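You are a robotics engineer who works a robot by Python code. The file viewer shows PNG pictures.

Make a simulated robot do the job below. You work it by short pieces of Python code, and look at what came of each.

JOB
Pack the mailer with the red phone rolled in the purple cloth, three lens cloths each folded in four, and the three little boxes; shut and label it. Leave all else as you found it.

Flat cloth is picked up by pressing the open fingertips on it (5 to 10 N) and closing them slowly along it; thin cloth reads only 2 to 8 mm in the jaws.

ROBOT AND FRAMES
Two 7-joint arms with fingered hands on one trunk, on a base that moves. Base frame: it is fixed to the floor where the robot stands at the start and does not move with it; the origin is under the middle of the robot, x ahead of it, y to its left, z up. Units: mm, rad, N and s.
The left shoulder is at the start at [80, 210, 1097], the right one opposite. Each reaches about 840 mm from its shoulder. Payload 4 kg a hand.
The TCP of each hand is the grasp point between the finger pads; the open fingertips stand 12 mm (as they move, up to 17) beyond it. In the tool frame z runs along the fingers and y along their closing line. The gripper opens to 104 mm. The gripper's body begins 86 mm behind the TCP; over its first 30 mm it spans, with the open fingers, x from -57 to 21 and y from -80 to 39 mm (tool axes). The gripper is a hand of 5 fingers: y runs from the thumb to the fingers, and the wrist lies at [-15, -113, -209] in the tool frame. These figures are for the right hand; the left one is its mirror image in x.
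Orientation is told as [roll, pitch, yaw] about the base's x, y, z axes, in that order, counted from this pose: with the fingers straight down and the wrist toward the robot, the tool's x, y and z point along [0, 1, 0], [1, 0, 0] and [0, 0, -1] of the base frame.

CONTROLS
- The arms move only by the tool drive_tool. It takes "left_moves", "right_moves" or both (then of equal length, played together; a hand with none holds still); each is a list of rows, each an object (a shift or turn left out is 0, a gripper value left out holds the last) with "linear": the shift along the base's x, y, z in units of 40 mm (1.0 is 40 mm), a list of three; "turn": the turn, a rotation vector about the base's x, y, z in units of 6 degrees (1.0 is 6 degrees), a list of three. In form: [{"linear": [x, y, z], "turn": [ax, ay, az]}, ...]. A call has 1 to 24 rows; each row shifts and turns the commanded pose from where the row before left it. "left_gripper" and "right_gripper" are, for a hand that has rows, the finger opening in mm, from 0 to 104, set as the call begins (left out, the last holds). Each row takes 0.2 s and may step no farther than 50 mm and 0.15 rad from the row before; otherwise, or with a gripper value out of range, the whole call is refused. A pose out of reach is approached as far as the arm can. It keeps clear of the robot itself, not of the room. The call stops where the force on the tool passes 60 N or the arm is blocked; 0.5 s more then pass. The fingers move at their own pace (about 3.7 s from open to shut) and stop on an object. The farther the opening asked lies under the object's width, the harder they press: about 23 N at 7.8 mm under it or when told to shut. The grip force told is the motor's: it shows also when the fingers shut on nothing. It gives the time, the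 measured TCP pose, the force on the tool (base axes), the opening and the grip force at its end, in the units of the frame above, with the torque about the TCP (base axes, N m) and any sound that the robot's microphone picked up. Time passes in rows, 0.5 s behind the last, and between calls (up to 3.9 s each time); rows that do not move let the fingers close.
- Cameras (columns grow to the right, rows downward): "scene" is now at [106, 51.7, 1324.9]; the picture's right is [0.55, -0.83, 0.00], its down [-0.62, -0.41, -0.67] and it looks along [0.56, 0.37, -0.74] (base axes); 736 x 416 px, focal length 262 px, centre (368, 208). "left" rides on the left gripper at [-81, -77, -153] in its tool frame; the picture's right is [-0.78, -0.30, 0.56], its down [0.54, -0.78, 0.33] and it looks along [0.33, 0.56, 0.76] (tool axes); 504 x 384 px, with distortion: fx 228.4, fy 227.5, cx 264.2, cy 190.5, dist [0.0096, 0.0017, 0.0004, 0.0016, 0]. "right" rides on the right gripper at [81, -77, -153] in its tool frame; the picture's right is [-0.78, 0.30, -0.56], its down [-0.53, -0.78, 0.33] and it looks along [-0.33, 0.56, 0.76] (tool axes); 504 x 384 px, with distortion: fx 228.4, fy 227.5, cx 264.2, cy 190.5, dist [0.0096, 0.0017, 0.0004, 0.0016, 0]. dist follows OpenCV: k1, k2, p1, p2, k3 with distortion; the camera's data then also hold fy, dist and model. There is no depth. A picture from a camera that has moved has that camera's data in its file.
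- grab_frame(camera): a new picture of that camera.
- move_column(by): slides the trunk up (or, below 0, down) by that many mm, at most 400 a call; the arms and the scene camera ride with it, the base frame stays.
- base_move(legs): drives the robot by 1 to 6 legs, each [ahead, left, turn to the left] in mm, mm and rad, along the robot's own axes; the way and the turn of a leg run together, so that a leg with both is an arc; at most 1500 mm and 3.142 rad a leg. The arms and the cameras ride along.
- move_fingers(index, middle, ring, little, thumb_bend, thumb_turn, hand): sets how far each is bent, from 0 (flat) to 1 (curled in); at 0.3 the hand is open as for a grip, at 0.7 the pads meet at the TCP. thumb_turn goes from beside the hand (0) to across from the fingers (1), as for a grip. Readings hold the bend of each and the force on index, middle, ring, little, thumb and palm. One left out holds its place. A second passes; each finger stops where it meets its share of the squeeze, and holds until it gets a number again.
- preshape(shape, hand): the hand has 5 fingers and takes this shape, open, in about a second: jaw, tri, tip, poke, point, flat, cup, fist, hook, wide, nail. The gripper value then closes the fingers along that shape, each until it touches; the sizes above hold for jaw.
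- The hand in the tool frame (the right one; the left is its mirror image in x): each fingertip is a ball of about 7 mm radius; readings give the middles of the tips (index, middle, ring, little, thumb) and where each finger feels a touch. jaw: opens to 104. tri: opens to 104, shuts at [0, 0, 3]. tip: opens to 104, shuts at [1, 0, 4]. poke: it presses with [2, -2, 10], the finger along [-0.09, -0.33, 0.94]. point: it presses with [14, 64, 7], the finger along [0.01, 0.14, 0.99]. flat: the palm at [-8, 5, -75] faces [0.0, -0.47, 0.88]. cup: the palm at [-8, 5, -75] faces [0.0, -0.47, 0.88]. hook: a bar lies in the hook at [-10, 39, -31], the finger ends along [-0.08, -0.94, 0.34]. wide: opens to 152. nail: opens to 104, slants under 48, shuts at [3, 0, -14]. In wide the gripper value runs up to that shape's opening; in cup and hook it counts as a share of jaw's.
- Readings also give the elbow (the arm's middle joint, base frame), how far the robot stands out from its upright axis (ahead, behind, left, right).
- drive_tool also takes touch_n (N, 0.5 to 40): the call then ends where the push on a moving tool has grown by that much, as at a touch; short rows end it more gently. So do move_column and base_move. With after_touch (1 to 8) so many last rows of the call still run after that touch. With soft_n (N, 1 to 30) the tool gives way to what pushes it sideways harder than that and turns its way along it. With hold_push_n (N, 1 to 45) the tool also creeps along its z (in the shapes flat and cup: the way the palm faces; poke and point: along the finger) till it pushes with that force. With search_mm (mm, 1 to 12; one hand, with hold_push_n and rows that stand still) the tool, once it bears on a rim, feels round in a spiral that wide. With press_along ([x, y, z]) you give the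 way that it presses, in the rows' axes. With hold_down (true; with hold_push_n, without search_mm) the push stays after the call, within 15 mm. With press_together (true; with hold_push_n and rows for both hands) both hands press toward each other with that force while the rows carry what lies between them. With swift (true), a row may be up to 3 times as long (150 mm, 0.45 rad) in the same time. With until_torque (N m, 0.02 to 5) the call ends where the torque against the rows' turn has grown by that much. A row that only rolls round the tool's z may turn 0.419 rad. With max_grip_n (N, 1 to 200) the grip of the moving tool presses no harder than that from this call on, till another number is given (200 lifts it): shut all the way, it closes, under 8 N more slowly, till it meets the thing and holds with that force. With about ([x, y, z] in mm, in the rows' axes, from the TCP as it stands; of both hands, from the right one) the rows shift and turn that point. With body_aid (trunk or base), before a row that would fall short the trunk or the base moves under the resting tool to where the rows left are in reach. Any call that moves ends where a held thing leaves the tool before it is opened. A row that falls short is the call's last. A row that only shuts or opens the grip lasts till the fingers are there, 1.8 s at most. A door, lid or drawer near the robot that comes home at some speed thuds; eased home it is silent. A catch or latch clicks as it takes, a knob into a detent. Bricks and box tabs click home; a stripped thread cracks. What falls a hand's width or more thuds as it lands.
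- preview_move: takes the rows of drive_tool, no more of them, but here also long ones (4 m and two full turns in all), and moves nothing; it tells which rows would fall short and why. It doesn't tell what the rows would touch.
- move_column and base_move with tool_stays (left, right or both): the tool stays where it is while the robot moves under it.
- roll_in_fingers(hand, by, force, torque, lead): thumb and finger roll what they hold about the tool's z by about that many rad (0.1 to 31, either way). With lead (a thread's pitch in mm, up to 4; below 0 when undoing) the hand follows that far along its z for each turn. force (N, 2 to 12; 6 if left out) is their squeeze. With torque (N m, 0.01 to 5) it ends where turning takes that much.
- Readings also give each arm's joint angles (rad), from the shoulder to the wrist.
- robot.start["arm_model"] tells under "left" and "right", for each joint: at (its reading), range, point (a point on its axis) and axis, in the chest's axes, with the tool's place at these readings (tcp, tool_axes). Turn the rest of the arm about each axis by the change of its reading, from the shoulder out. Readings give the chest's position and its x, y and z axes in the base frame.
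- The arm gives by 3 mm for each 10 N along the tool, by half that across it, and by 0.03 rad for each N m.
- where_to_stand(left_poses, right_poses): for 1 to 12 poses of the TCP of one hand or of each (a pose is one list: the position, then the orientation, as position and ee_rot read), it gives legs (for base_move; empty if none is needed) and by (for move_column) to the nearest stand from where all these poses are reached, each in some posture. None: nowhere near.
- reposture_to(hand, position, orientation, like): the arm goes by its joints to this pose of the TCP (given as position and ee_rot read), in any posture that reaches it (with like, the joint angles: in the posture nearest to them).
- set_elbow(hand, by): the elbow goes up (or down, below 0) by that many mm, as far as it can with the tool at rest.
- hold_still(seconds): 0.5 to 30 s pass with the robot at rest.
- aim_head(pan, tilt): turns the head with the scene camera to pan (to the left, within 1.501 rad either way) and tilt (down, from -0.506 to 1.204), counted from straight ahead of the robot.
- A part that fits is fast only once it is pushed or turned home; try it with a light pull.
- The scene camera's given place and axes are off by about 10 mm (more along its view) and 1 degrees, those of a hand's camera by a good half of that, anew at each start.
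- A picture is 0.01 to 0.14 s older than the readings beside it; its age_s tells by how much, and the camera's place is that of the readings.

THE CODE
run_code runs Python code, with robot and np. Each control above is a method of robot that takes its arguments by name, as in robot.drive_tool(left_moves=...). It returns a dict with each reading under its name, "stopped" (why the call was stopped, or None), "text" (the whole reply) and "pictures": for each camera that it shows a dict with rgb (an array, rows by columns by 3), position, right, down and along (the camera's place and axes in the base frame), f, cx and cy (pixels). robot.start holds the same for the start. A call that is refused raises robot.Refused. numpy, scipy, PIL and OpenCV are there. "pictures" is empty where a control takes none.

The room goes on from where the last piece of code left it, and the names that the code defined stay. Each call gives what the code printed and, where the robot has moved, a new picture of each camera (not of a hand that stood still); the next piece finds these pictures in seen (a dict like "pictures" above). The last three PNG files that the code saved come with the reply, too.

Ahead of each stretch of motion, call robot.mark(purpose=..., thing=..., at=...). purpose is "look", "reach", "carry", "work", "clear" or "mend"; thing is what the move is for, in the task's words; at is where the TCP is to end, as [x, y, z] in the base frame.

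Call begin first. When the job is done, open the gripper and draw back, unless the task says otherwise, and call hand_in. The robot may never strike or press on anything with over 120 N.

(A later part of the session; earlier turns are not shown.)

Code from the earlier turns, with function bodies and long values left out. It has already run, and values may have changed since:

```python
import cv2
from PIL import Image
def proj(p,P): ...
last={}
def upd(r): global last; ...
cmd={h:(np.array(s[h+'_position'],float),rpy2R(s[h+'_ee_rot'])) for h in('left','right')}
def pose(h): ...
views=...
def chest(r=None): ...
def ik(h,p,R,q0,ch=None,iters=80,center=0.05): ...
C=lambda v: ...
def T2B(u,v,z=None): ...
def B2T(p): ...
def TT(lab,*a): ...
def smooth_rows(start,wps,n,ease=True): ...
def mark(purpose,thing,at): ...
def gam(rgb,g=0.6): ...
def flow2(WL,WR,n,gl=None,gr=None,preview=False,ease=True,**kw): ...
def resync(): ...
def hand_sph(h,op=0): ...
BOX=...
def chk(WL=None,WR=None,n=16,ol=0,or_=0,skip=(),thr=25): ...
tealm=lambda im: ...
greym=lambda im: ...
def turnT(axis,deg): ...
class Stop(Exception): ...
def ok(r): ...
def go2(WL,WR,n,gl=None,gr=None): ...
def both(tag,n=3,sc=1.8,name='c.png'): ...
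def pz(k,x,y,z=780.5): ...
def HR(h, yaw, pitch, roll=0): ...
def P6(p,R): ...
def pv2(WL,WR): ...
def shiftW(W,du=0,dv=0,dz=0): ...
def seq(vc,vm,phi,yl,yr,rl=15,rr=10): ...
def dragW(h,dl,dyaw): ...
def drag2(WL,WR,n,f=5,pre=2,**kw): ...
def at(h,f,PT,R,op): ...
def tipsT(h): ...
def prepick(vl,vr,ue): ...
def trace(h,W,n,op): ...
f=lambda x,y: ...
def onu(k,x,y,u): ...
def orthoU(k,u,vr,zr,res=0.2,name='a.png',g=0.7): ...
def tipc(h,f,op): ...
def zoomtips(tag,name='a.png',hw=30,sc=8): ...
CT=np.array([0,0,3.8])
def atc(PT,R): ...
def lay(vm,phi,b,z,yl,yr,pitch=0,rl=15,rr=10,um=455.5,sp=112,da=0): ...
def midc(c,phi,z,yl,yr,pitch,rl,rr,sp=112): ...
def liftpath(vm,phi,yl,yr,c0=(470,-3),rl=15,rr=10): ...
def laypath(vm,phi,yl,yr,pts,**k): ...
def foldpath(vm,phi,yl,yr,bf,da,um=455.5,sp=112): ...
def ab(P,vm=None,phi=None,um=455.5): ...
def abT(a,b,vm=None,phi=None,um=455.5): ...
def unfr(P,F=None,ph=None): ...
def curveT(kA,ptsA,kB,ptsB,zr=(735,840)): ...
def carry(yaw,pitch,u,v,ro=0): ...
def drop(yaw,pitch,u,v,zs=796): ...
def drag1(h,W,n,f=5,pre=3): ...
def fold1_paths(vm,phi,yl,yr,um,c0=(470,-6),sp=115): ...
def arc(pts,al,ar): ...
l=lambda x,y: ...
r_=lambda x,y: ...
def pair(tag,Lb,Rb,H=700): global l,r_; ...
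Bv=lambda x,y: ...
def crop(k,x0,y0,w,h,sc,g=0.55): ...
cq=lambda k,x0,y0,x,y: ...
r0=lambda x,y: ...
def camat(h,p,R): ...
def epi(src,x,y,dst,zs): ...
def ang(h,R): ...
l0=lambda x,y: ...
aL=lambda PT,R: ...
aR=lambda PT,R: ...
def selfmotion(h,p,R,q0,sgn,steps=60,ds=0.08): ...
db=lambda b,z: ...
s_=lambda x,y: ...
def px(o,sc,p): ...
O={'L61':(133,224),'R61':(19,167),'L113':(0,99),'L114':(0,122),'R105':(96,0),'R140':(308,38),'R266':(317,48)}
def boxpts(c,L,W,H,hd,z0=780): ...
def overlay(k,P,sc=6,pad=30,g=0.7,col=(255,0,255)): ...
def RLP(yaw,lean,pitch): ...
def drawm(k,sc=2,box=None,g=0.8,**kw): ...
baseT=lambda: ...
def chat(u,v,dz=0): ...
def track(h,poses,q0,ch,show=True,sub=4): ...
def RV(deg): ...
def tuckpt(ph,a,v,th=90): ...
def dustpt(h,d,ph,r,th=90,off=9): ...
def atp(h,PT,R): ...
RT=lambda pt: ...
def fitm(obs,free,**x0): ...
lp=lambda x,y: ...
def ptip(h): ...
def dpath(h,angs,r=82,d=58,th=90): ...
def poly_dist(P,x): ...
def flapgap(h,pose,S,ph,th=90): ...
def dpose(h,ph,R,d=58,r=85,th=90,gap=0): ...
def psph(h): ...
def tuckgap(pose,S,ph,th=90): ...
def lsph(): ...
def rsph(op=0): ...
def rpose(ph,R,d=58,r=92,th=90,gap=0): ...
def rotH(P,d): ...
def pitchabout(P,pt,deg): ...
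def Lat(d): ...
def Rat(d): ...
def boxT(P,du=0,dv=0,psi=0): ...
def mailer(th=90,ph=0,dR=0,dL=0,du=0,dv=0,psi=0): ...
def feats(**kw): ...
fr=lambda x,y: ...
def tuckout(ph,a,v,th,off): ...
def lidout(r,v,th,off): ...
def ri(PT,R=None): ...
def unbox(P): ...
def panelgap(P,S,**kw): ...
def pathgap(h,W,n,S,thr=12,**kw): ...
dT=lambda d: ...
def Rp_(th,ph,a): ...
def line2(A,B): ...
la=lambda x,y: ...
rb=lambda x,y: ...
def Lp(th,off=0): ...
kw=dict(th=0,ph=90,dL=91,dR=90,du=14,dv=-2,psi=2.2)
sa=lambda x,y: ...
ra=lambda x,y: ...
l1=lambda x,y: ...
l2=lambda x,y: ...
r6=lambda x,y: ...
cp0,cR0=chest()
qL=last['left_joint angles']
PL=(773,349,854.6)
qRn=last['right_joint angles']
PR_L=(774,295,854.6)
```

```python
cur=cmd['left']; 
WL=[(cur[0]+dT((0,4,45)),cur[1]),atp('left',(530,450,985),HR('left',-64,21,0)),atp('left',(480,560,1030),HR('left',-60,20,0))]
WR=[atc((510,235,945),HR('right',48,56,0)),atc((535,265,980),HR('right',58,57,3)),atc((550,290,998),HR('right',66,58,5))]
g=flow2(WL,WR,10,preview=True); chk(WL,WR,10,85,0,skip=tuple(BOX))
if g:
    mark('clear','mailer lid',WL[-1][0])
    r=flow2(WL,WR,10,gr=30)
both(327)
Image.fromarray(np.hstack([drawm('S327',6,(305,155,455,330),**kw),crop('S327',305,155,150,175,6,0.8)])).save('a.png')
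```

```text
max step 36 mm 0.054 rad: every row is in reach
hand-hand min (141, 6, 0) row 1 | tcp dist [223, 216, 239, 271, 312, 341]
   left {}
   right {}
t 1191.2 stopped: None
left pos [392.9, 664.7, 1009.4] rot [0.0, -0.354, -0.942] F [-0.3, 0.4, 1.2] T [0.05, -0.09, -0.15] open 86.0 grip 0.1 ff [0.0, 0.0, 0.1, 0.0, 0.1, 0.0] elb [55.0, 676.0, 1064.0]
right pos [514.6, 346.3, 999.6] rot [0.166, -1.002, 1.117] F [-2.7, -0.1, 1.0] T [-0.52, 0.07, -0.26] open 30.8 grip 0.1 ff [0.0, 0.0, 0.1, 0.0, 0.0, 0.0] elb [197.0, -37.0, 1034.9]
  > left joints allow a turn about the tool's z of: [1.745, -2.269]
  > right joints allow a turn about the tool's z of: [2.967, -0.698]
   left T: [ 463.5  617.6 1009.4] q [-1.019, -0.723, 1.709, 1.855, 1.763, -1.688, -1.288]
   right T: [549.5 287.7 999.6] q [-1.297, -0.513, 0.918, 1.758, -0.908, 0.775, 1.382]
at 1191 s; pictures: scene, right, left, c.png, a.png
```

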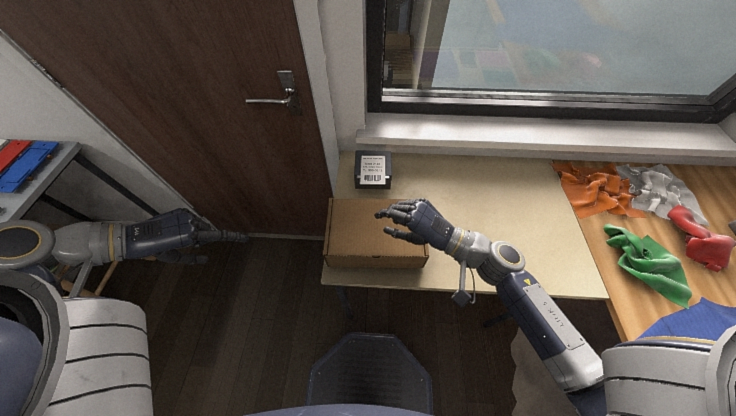

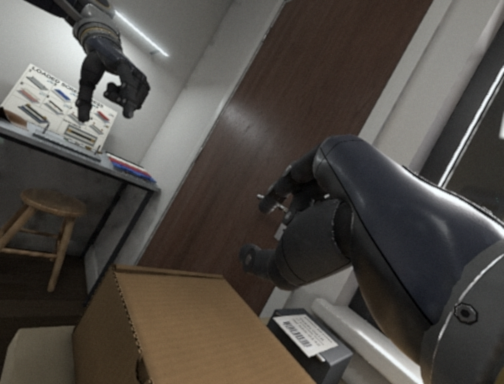

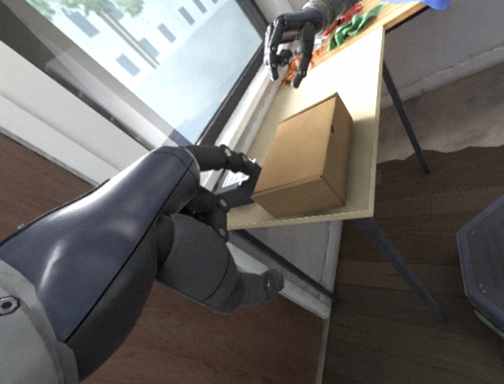

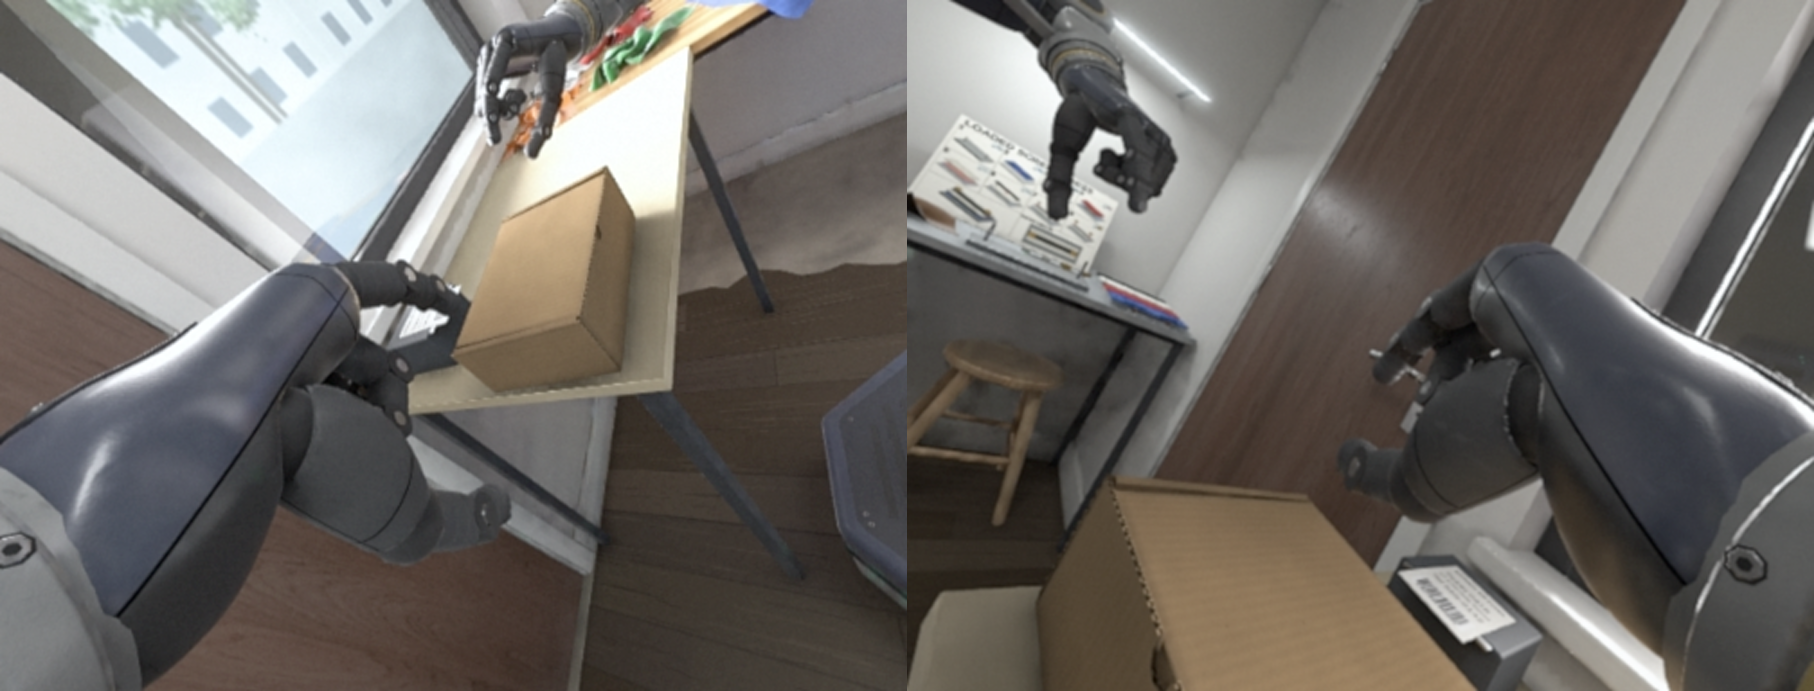

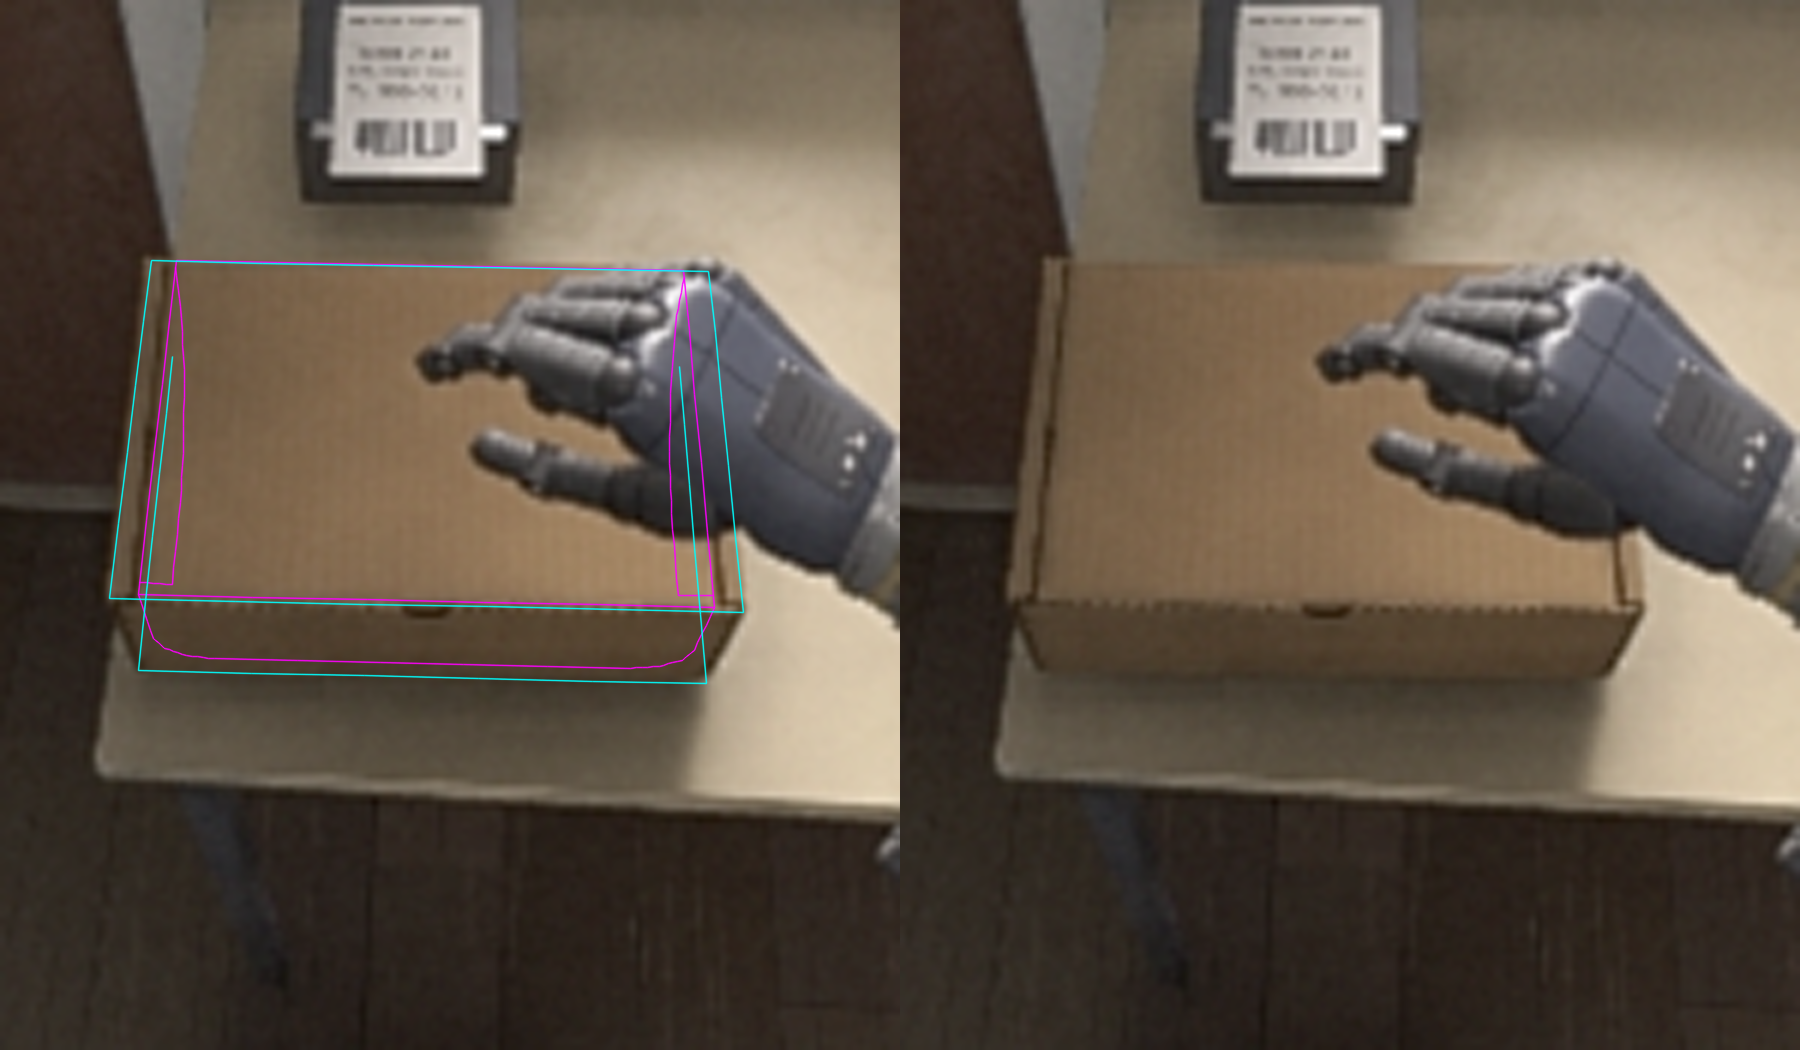

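```python
import inspect
print(baseT())
```

```text
[168.9 296.7   0. ]
at 1191 s; pictures: none, as the robot has not moved
```

```python
both(328)
Image.fromarray(cv2.resize(gam(views['S328'][1]['rgb'],0.8),None,fx=2.2,fy=2.2,interpolation=cv2.INTER_CUBIC)).save('s.png')
print(BOX)
print({k:v for k,v in last.items() if k not in('pictures','text')})
print(CT)
```

```text
{'front': ((511, 515), (174, 442), (780, 872)), 'back': ((679, 684), (174, 442), (780, 872)), 'rightw': ((511, 683), (174, 185), (780, 872)), 'leftw': ((511, 683), (432, 442), (780, 872)), 'lid': ((680, 690), (186, 428), (872, 1125)), 'dustR': ((680, 690), (107, 190), (895, 1030)), 'dustL': ((680, 690), (425, 511), (895, 1030)), 'table': ((479, 968), (-321, 445), (750, 780)), 'sill': ((942, 1100), (-900, 500), (845, 885)), 'wood': ((0, 968), (-1100, -312), (740, 790)), 'disp': ((798, 902), (264, 390), (780, 860)), 'label': ((762, 880), (282, 378), (850, 860))}
{'stopped': None, 'clock': 1191.2, 'left_position': [392.9, 664.7, 1009.4], 'left_ee_rot': [0.0, -0.354, -0.942], 'left_contact_force': [-0.3, 0.4, 1.2], 'left_wrist_torque': [0.05, -0.09, -0.15], 'left_opening': 86.0, 'left_grip_force': 0.1, 'left_shape': 'fingers', 'left_bend': [0.28, 1.0, 1.0, 1.0, 0.5, 1.0], 'left_finger forces': [0.0, 0.0, 0.1, 0.0, 0.1, 0.0], 'left_fingertips': [[-13.8, 63.4, -1.4], [10.2, -7.7, -58.1], [25.1, -10.1, -62.1], [37.2, -9.0, -66.8], [0.8, -35.7, 3.2]], 'left_joint angles': [-1.019, -0.723, 1.709, 1.855, 1.763, -1.688, -1.288], 'left_elbow': [55.0, 676.0, 1064.0], 'right_position': [514.6, 346.3, 999.6], 'right_ee_rot': [0.166, -1.002, 1.117], 'right_contact_force': [-2.7, -0.1, 1.0], 'right_wrist_torque': [-0.52, 0.07, -0.26], 'right_opening': 30.8, 'right_grip_force': 0.1, 'right_shape': 'tip', 'right_bend':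 [0.58, 0.93, 0.95, 0.97, 0.58, 1.0], 'right_finger forces': [0.0, 0.0, 0.1, 0.0, 0.0, 0.0], 'right_fingertips': [[-0.4, 21.7, 3.6], [-8.0, -4.7, -47.9], [-24.7, -7.7, -55.9], [-35.7, -8.5, -61.7], [0.0, -23.0, 2.7]], 'right_joint angles': [-1.297, -0.513, 0.918, 1.758, -0.908, 0.775, 1.382], 'right_elbow': [197.0, -37.0, 1034.9], 'trunk travel left (down, up)': [-666.0, 174.0], 'robot x, y, heading': [135.3, 313.4, 0.111], 'stands out': [420.0, 270.0, 540.0, 430.0], 'chest position': [136.2, 316.9, 1290.5], 'chest axes': [[0.9937, 0.1121, -0.0009], [-0.1121, 0.9937, -0.0004], [0.0008, 0.0005, 1.0]], 'head pan, tilt': [0.051, 0.998], 'arm_model': {'left': {'at': [1.62665, 0.88558, -0.80512, 2.00608, 1.11422, -1.78303, -0.11118], 'range': [[-1.8675, 1.8675], [-1.15192, 2.16421], [-2.56563, 2.56563], [0.03491, 2.56563], [-2.86234, 2.86234], [-2.00713, 2.00713], [-3.00197, 3.00197]], 'point': [[78.3, 207.7, 70.6], [78.4, 207.8, 0.6], [74.6, 277.5, -56.2], [51.8, 430.6, -199.6], [108.9, 422.7, -120.2], [241.0, 444.4, 33.7], [283.3, 444.5, -22.1]], 'axis': [[-0.0015, -0.002, 1.0], [0.9984, 0.0558, 0.0016], [0.0423, -0.7743, 0.6314], [0.7182, -0.4158, -0.558], [-0.6477, -0.1061, -0.7545], [0.0882, -0.994, 0.0641], [-0.6034, -0.0021, 0.7975]], 'slides': [False, False, False, False, False, False, False], 'tcp': [354.9, 429.9, -175.3], 'tool_axes': [[0.0003, 1.0, 0.0029], [1.0, -0.0003, 0.0019], [0.0019, 0.0029, -1.0]]}, 'right': {'at': [-1.43292, 1.15122, 0.81018, 1.78757, -1.1753, -1.70414, -0.01937], 'range': [[-1.8675, 1.8675], [-1.15192, 2.16421], [-2.56563, 2.56563], [0.03491, 2.56563], [-2.86234, 2.86234], [-2.00713, 2.00713], [-3.00197, 3.00197]], 'point': [[78.3, -212.3, 69.8], [78.4, -212.2, -0.2], [89.7, -130.7, -36.7], [101.1, 55.9, -134.4], [163.6, 35.4, -61.7], [308.5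, 31.0, 81.8], [350.7, 31.2, 26.0]], 'axis': [[0.0015, 0.002, -1.0], [0.9905, -0.1374, 0.0012], [0.1261, 0.9054, -0.4053], [0.6433, -0.3857, -0.6614], [0.7104, -0.0215, 0.7035], [-0.0157, -0.9998, -0.0147], [0.603, 0.0023, -0.7978]], 'slides': [False, False, False, False, False, False, False], 'tcp': [422.3, 46.6, -127.2], 'tool_axes': [[0.0002, 1.0, 0.003], [1.0, -0.0002, 0.0015], [0.0015, 0.003, -1.0]]}}, "right joints allow a turn about the tool's z of": [2.967, -0.698], 'right_touch': [None, None, None, None, [-4.6, -7.1, 5.7]], 'stopped in row 9 (right hand)': "the force on the tool changed by as much as was asked; the commanded pose now lies on the row's line, as far along as the tool got", 'left_mean force': [-1.92, 2.21, 13.42], 'right_mean force': [-0.74, 0.59, 1.98], 'stopped in row 20 (right hand)': 'the held thing left the tool; the commanded pose is now the measured one', 'stopped in row 3 (right hand)': 'the held thing left the tool; the commanded pose is now the measured one', "left joints allow a turn about the tool's z of": [1.745, -2.269], 'left_touch': [[-12.8, 65.1, 3.6], None, None, None, None], 'heard': 'thud', 'stopped in row 3 (left hand)': 'the held thing left the tool; the commanded pose is now the measured one', 'right hand out of reach, approached as far as the arm can': 'row 1', 'left hand out of reach, approached as far as the arm can': "row 1 (row 1: the arm would meet the robot's body; short by 3.0 mm and 0.0 rad)", 'stopped in row 5 (right hand)': 'the held thing left the tool; the commanded pose is now the measured one', 'stopped in row 10 (left hand)': 'the held thing left the tool; the commanded pose is now the measured one'}
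[0.  0.  3.8]
at 1191 s; pictures: c.png, s.png
```

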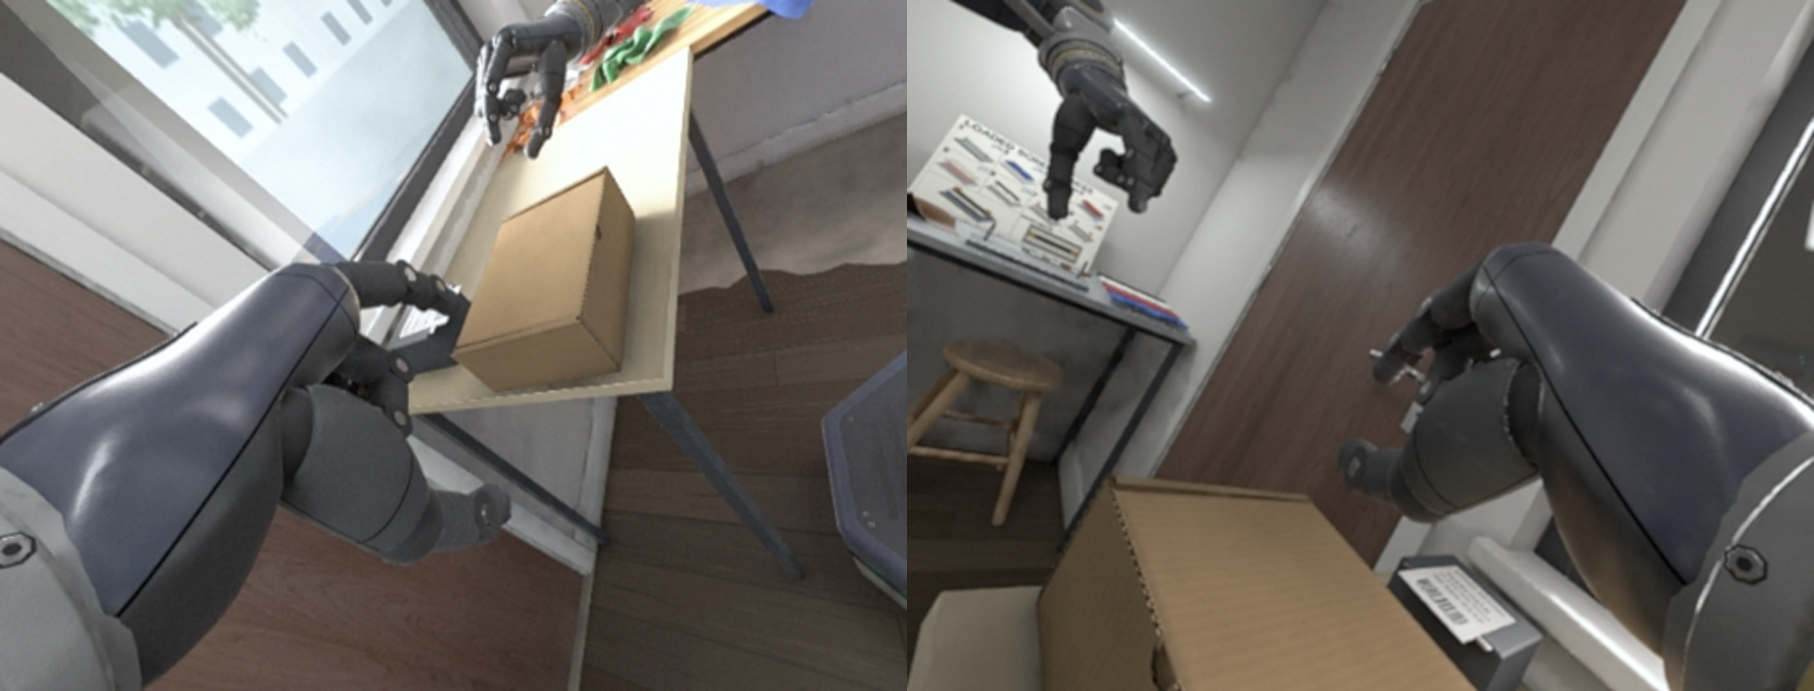

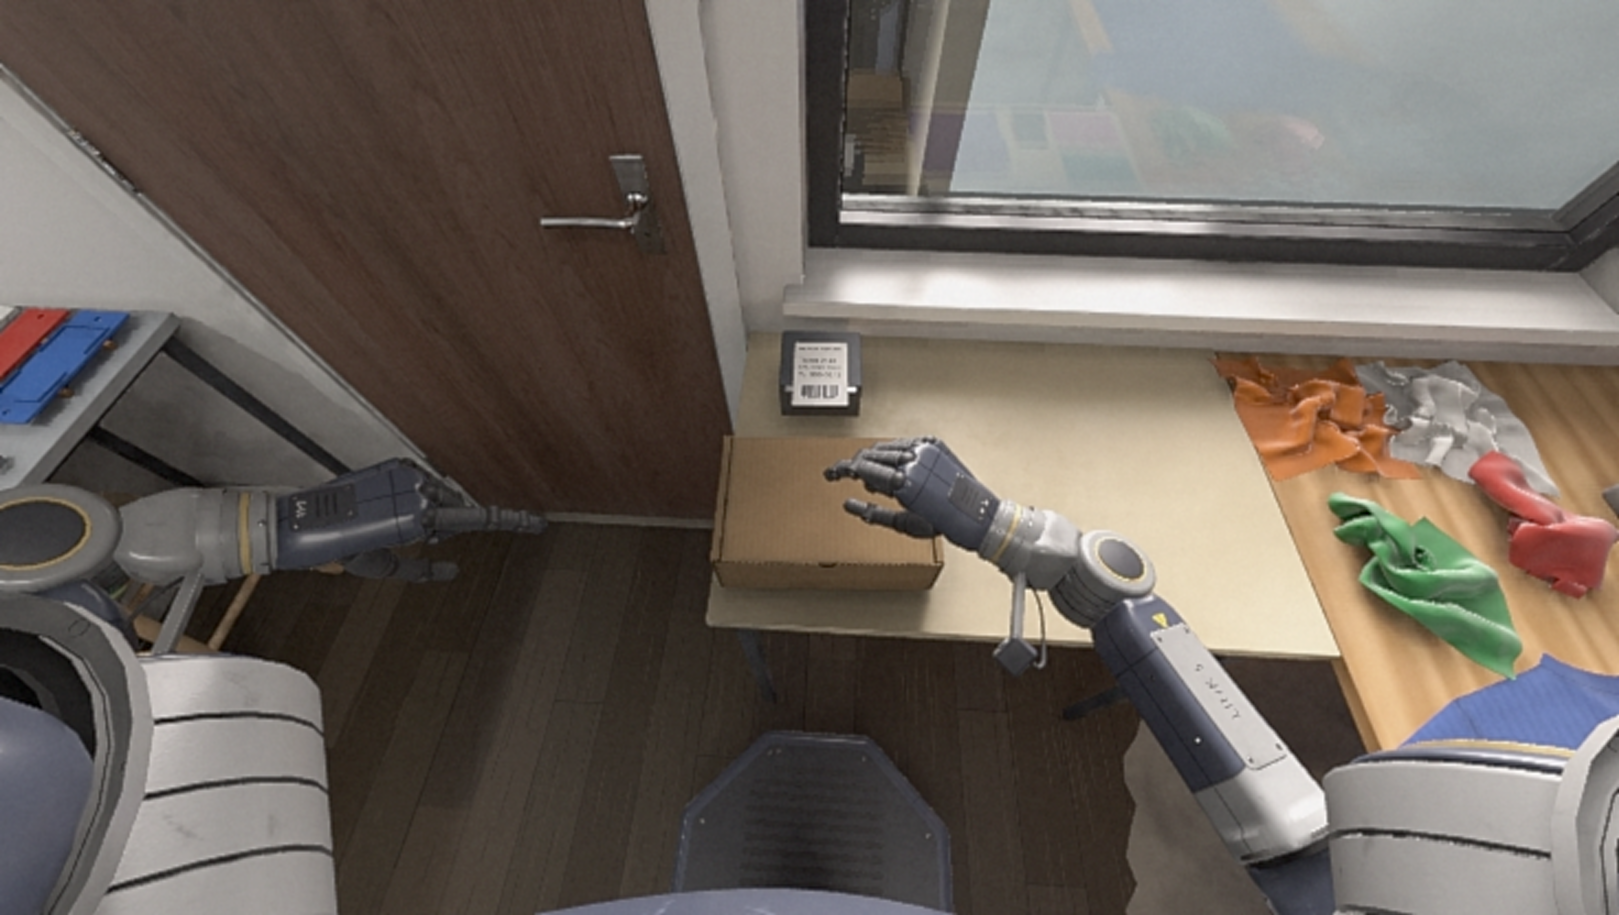

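```python
mark('reach','label',T2B(680,106,930))
r=upd(robot.base_move(legs=[[131,-182,0]])); print(r['stopped'], baseT(), last['robot x, y, heading'])
if not r['stopped']:
    r=upd(robot.move_column(by=-70)); print(r['stopped'], last['chest position'])
resync(); cp0,cR0=chest()
for h in cmd: print(h,B2T(pose(h)[0]),last[h+'_joint angles'])
both(329)
Image.fromarray(cv2.resize(gam(views['S329'][1]['rgb'],0.8),None,fx=2.2,fy=2.2,interpolation=cv2.INTER_CUBIC)).save('s.png')
```

```text
None [301.9 118.4   0. ] [287.1, 150.8, 0.111]
None [286.7, 151.9, 1220.6]
left [596.4 435.4 939.8] [-1.016, -0.721, 1.707, 1.864, 1.756, -1.684, -1.276]
right [681.4 105.5 930.2] [-1.307, -0.513, 0.93, 1.754, -0.908, 0.782, 1.388]
at 1195 s; pictures: scene, right, left, c.png, s.png
```

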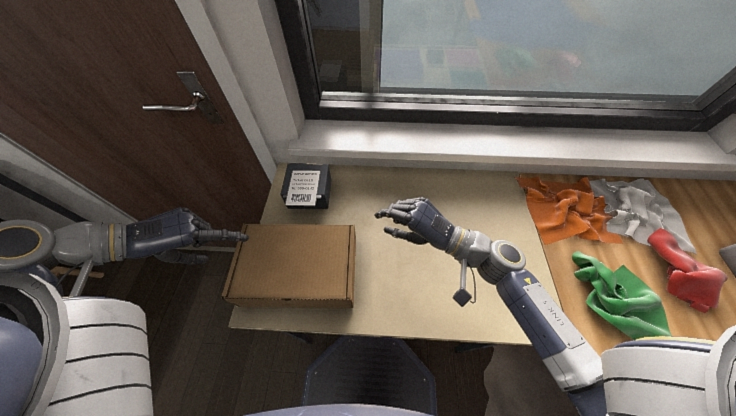

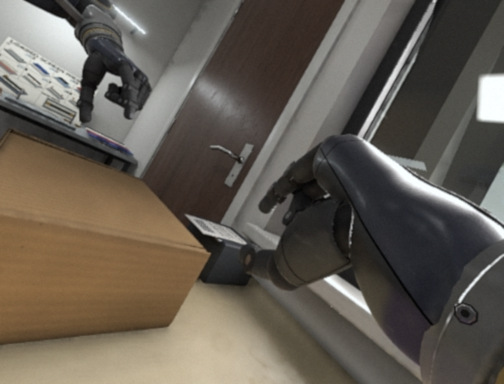

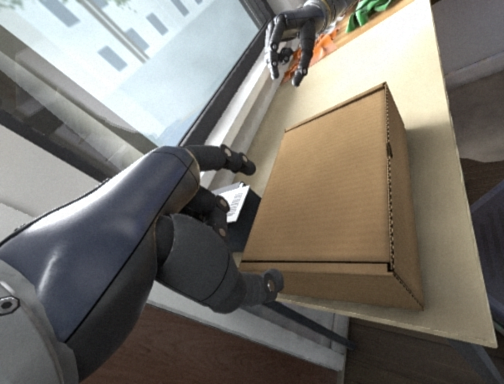

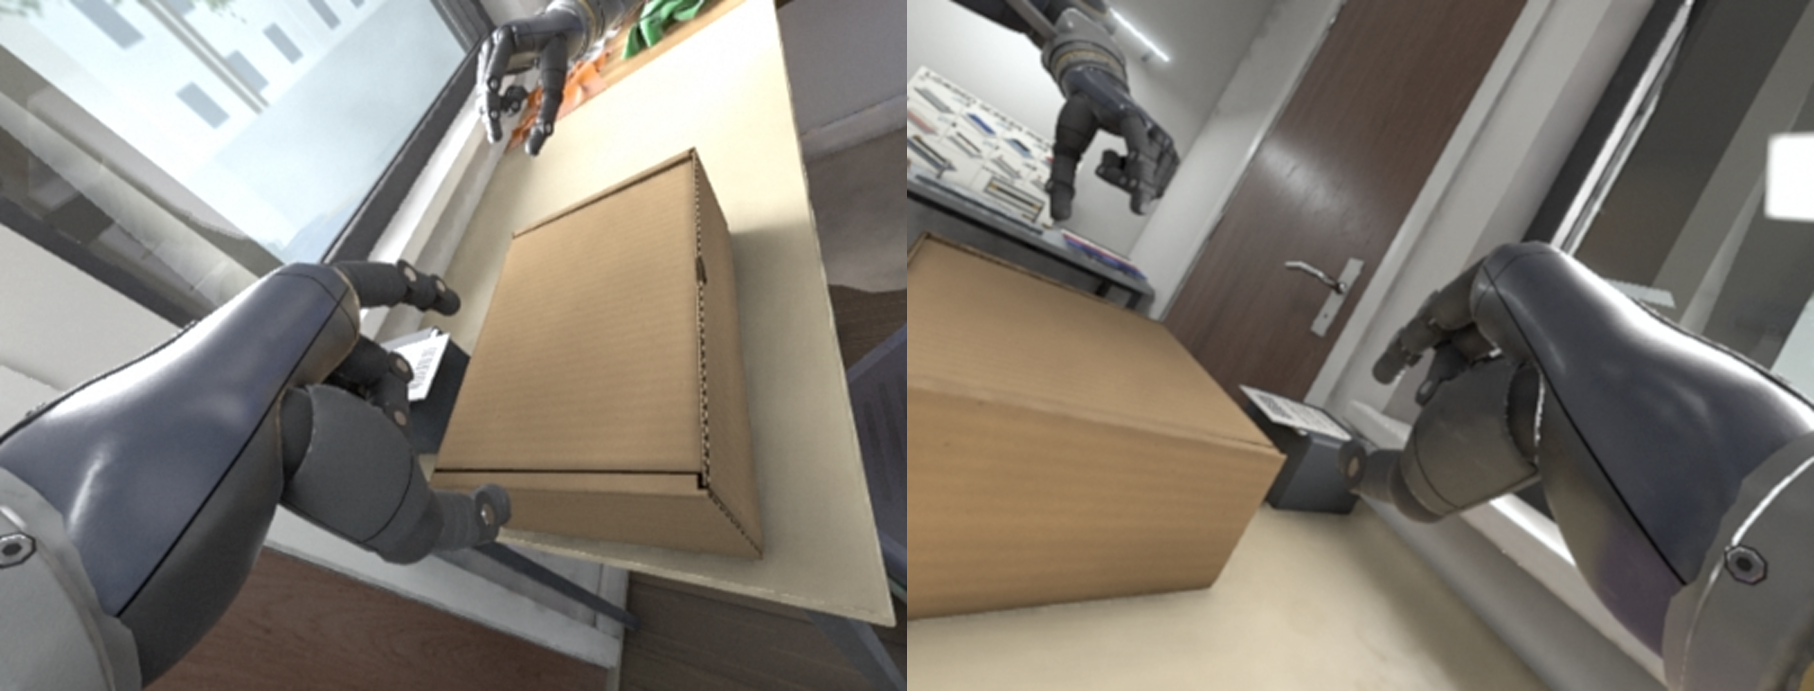

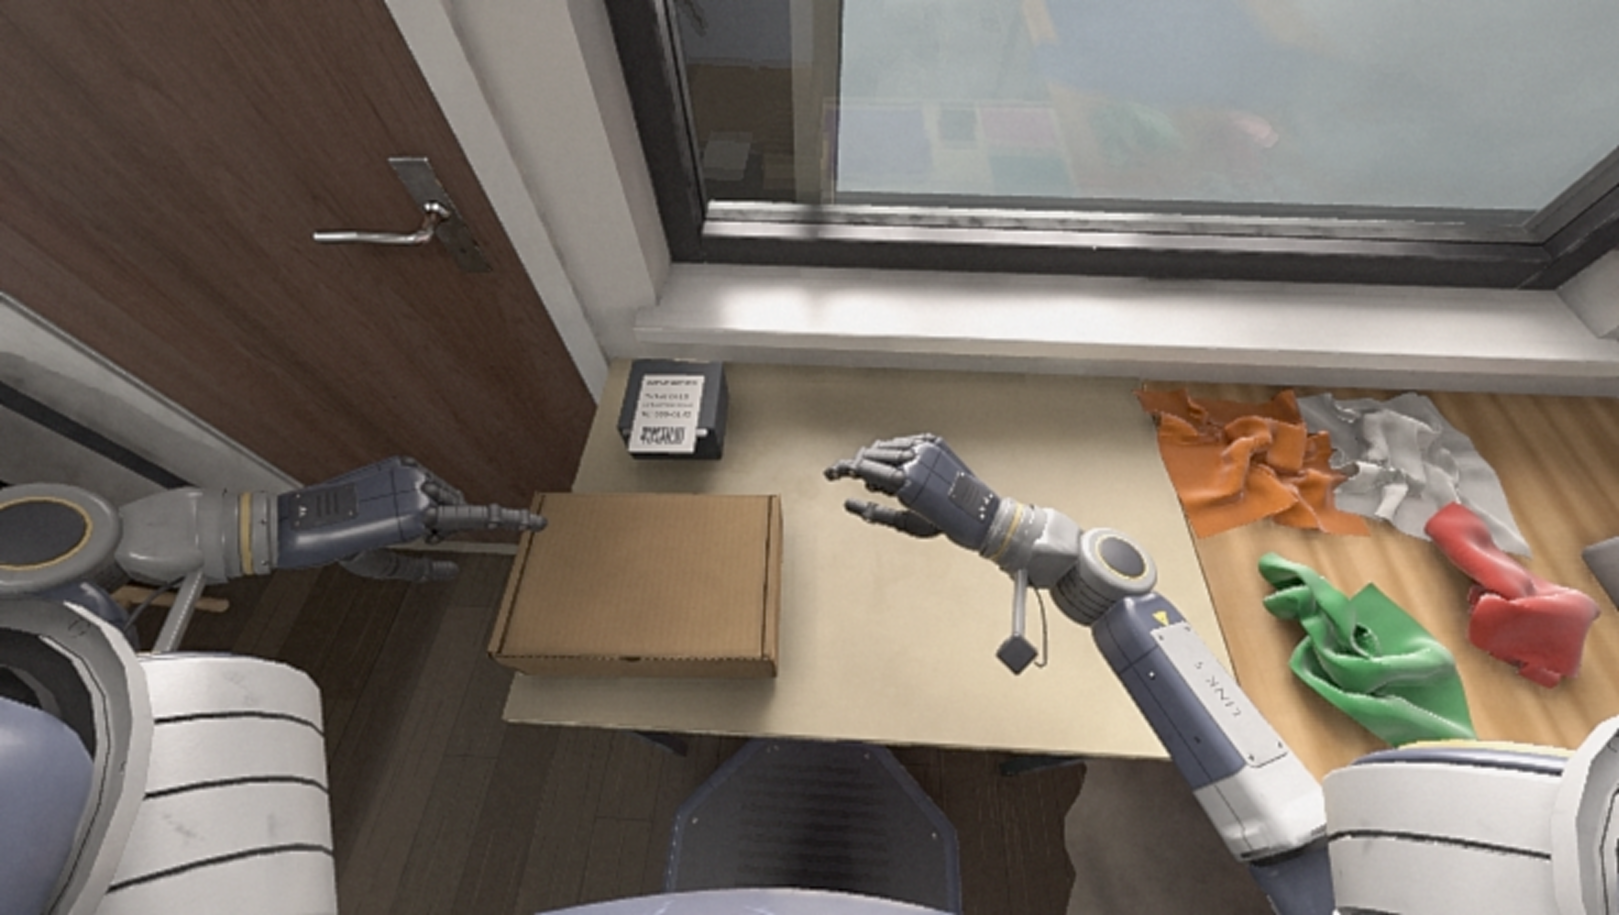

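```python
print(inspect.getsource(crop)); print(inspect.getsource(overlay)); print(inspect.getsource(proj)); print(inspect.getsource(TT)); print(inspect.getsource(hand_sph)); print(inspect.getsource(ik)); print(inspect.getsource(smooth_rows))
LAB=np.array([(761.5,361.3,854.6),(764.7,282.8,854.6),(881,287.5,854.6),(877.9,365.8,854.6)])
for k in('S329','R329','L329'):
    print(k,[np.round(proj(k,T2B(*p)),1) if True else 0 for p in LAB])
```

```text
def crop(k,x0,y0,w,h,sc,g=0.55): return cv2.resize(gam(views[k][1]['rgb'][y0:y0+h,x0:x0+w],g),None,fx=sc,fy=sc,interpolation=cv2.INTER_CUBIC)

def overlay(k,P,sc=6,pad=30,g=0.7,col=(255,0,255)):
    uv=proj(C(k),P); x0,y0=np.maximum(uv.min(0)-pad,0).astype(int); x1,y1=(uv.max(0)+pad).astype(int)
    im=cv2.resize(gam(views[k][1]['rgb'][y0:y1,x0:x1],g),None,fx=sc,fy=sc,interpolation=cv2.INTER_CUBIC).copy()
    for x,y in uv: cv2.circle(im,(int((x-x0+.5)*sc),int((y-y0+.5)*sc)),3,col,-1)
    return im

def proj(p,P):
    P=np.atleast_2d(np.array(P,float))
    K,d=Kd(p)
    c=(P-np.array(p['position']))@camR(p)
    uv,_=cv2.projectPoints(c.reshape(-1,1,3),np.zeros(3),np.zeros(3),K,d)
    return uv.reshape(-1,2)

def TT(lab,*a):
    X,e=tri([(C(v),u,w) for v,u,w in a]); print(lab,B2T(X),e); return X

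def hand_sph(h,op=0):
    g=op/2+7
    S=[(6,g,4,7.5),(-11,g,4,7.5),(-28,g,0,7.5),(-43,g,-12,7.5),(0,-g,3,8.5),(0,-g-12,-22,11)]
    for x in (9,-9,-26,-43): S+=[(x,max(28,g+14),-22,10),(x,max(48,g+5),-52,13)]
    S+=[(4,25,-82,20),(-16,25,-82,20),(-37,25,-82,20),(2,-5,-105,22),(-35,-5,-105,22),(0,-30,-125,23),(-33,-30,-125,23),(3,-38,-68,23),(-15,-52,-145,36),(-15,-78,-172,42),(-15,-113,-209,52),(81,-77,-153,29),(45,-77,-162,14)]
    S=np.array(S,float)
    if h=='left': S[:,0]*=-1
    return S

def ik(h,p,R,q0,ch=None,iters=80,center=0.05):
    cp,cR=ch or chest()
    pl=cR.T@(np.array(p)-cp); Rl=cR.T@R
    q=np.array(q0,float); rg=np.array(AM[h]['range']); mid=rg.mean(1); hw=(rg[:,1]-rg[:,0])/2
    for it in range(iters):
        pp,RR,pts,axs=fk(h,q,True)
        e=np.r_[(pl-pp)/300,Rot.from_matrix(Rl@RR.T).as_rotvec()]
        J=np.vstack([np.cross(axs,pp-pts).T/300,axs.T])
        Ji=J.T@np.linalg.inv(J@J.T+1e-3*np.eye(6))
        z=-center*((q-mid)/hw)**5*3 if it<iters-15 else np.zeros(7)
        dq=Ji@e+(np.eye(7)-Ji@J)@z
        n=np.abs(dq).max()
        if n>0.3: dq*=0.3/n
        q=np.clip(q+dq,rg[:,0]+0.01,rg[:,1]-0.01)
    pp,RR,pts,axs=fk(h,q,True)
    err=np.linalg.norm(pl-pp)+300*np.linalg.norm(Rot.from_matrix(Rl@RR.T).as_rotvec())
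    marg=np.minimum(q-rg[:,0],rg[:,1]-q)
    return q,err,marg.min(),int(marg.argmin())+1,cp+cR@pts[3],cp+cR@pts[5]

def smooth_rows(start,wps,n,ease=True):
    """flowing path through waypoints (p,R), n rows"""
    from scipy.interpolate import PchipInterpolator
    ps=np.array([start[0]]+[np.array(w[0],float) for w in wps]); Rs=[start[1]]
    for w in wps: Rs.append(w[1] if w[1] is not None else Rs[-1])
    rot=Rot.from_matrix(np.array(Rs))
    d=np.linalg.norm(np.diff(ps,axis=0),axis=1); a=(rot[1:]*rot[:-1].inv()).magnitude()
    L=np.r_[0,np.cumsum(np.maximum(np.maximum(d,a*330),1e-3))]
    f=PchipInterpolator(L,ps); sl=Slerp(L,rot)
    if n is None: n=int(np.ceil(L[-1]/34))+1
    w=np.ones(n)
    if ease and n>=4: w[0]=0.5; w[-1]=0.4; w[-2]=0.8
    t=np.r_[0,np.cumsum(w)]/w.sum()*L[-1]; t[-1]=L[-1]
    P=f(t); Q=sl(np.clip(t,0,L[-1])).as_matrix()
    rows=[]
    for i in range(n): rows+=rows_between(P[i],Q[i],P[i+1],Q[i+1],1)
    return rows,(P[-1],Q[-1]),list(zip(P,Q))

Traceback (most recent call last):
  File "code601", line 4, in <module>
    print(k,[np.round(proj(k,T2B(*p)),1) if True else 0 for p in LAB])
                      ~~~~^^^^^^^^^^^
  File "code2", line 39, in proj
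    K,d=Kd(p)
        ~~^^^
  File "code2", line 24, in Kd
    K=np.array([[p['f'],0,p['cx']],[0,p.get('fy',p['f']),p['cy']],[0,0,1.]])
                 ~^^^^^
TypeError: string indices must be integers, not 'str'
at 1195 s; pictures: none, as the robot has not moved
```

```python
LAB=np.array([(761.5,361.3,854.6),(764.7,282.8,854.6),(881,287.5,854.6),(877.9,365.8,854.6)])
P=[T2B(*p) for p in LAB]
for k,nm in(('S329','a.png'),('R329','b.png'),('L329','d.png')):
    print(k,proj(C(k),P).round(1).tolist())
    Image.fromarray(overlay(k,P,sc=9,pad=22)).save(nm)
```

```text
S329 [[284.4, 204.6], [314.6, 205.0], [319.9, 170.2], [292.2, 169.9]]
R329 [[183.4, 214.0], [202.9, 233.7], [249.5, 246.4], [228.3, 228.6]]
L329 [[235.7, 221.2], [250.1, 184.4], [213.2, 195.4], [197.8, 227.0]]
at 1195 s; pictures: a.png, b.png, d.png
```

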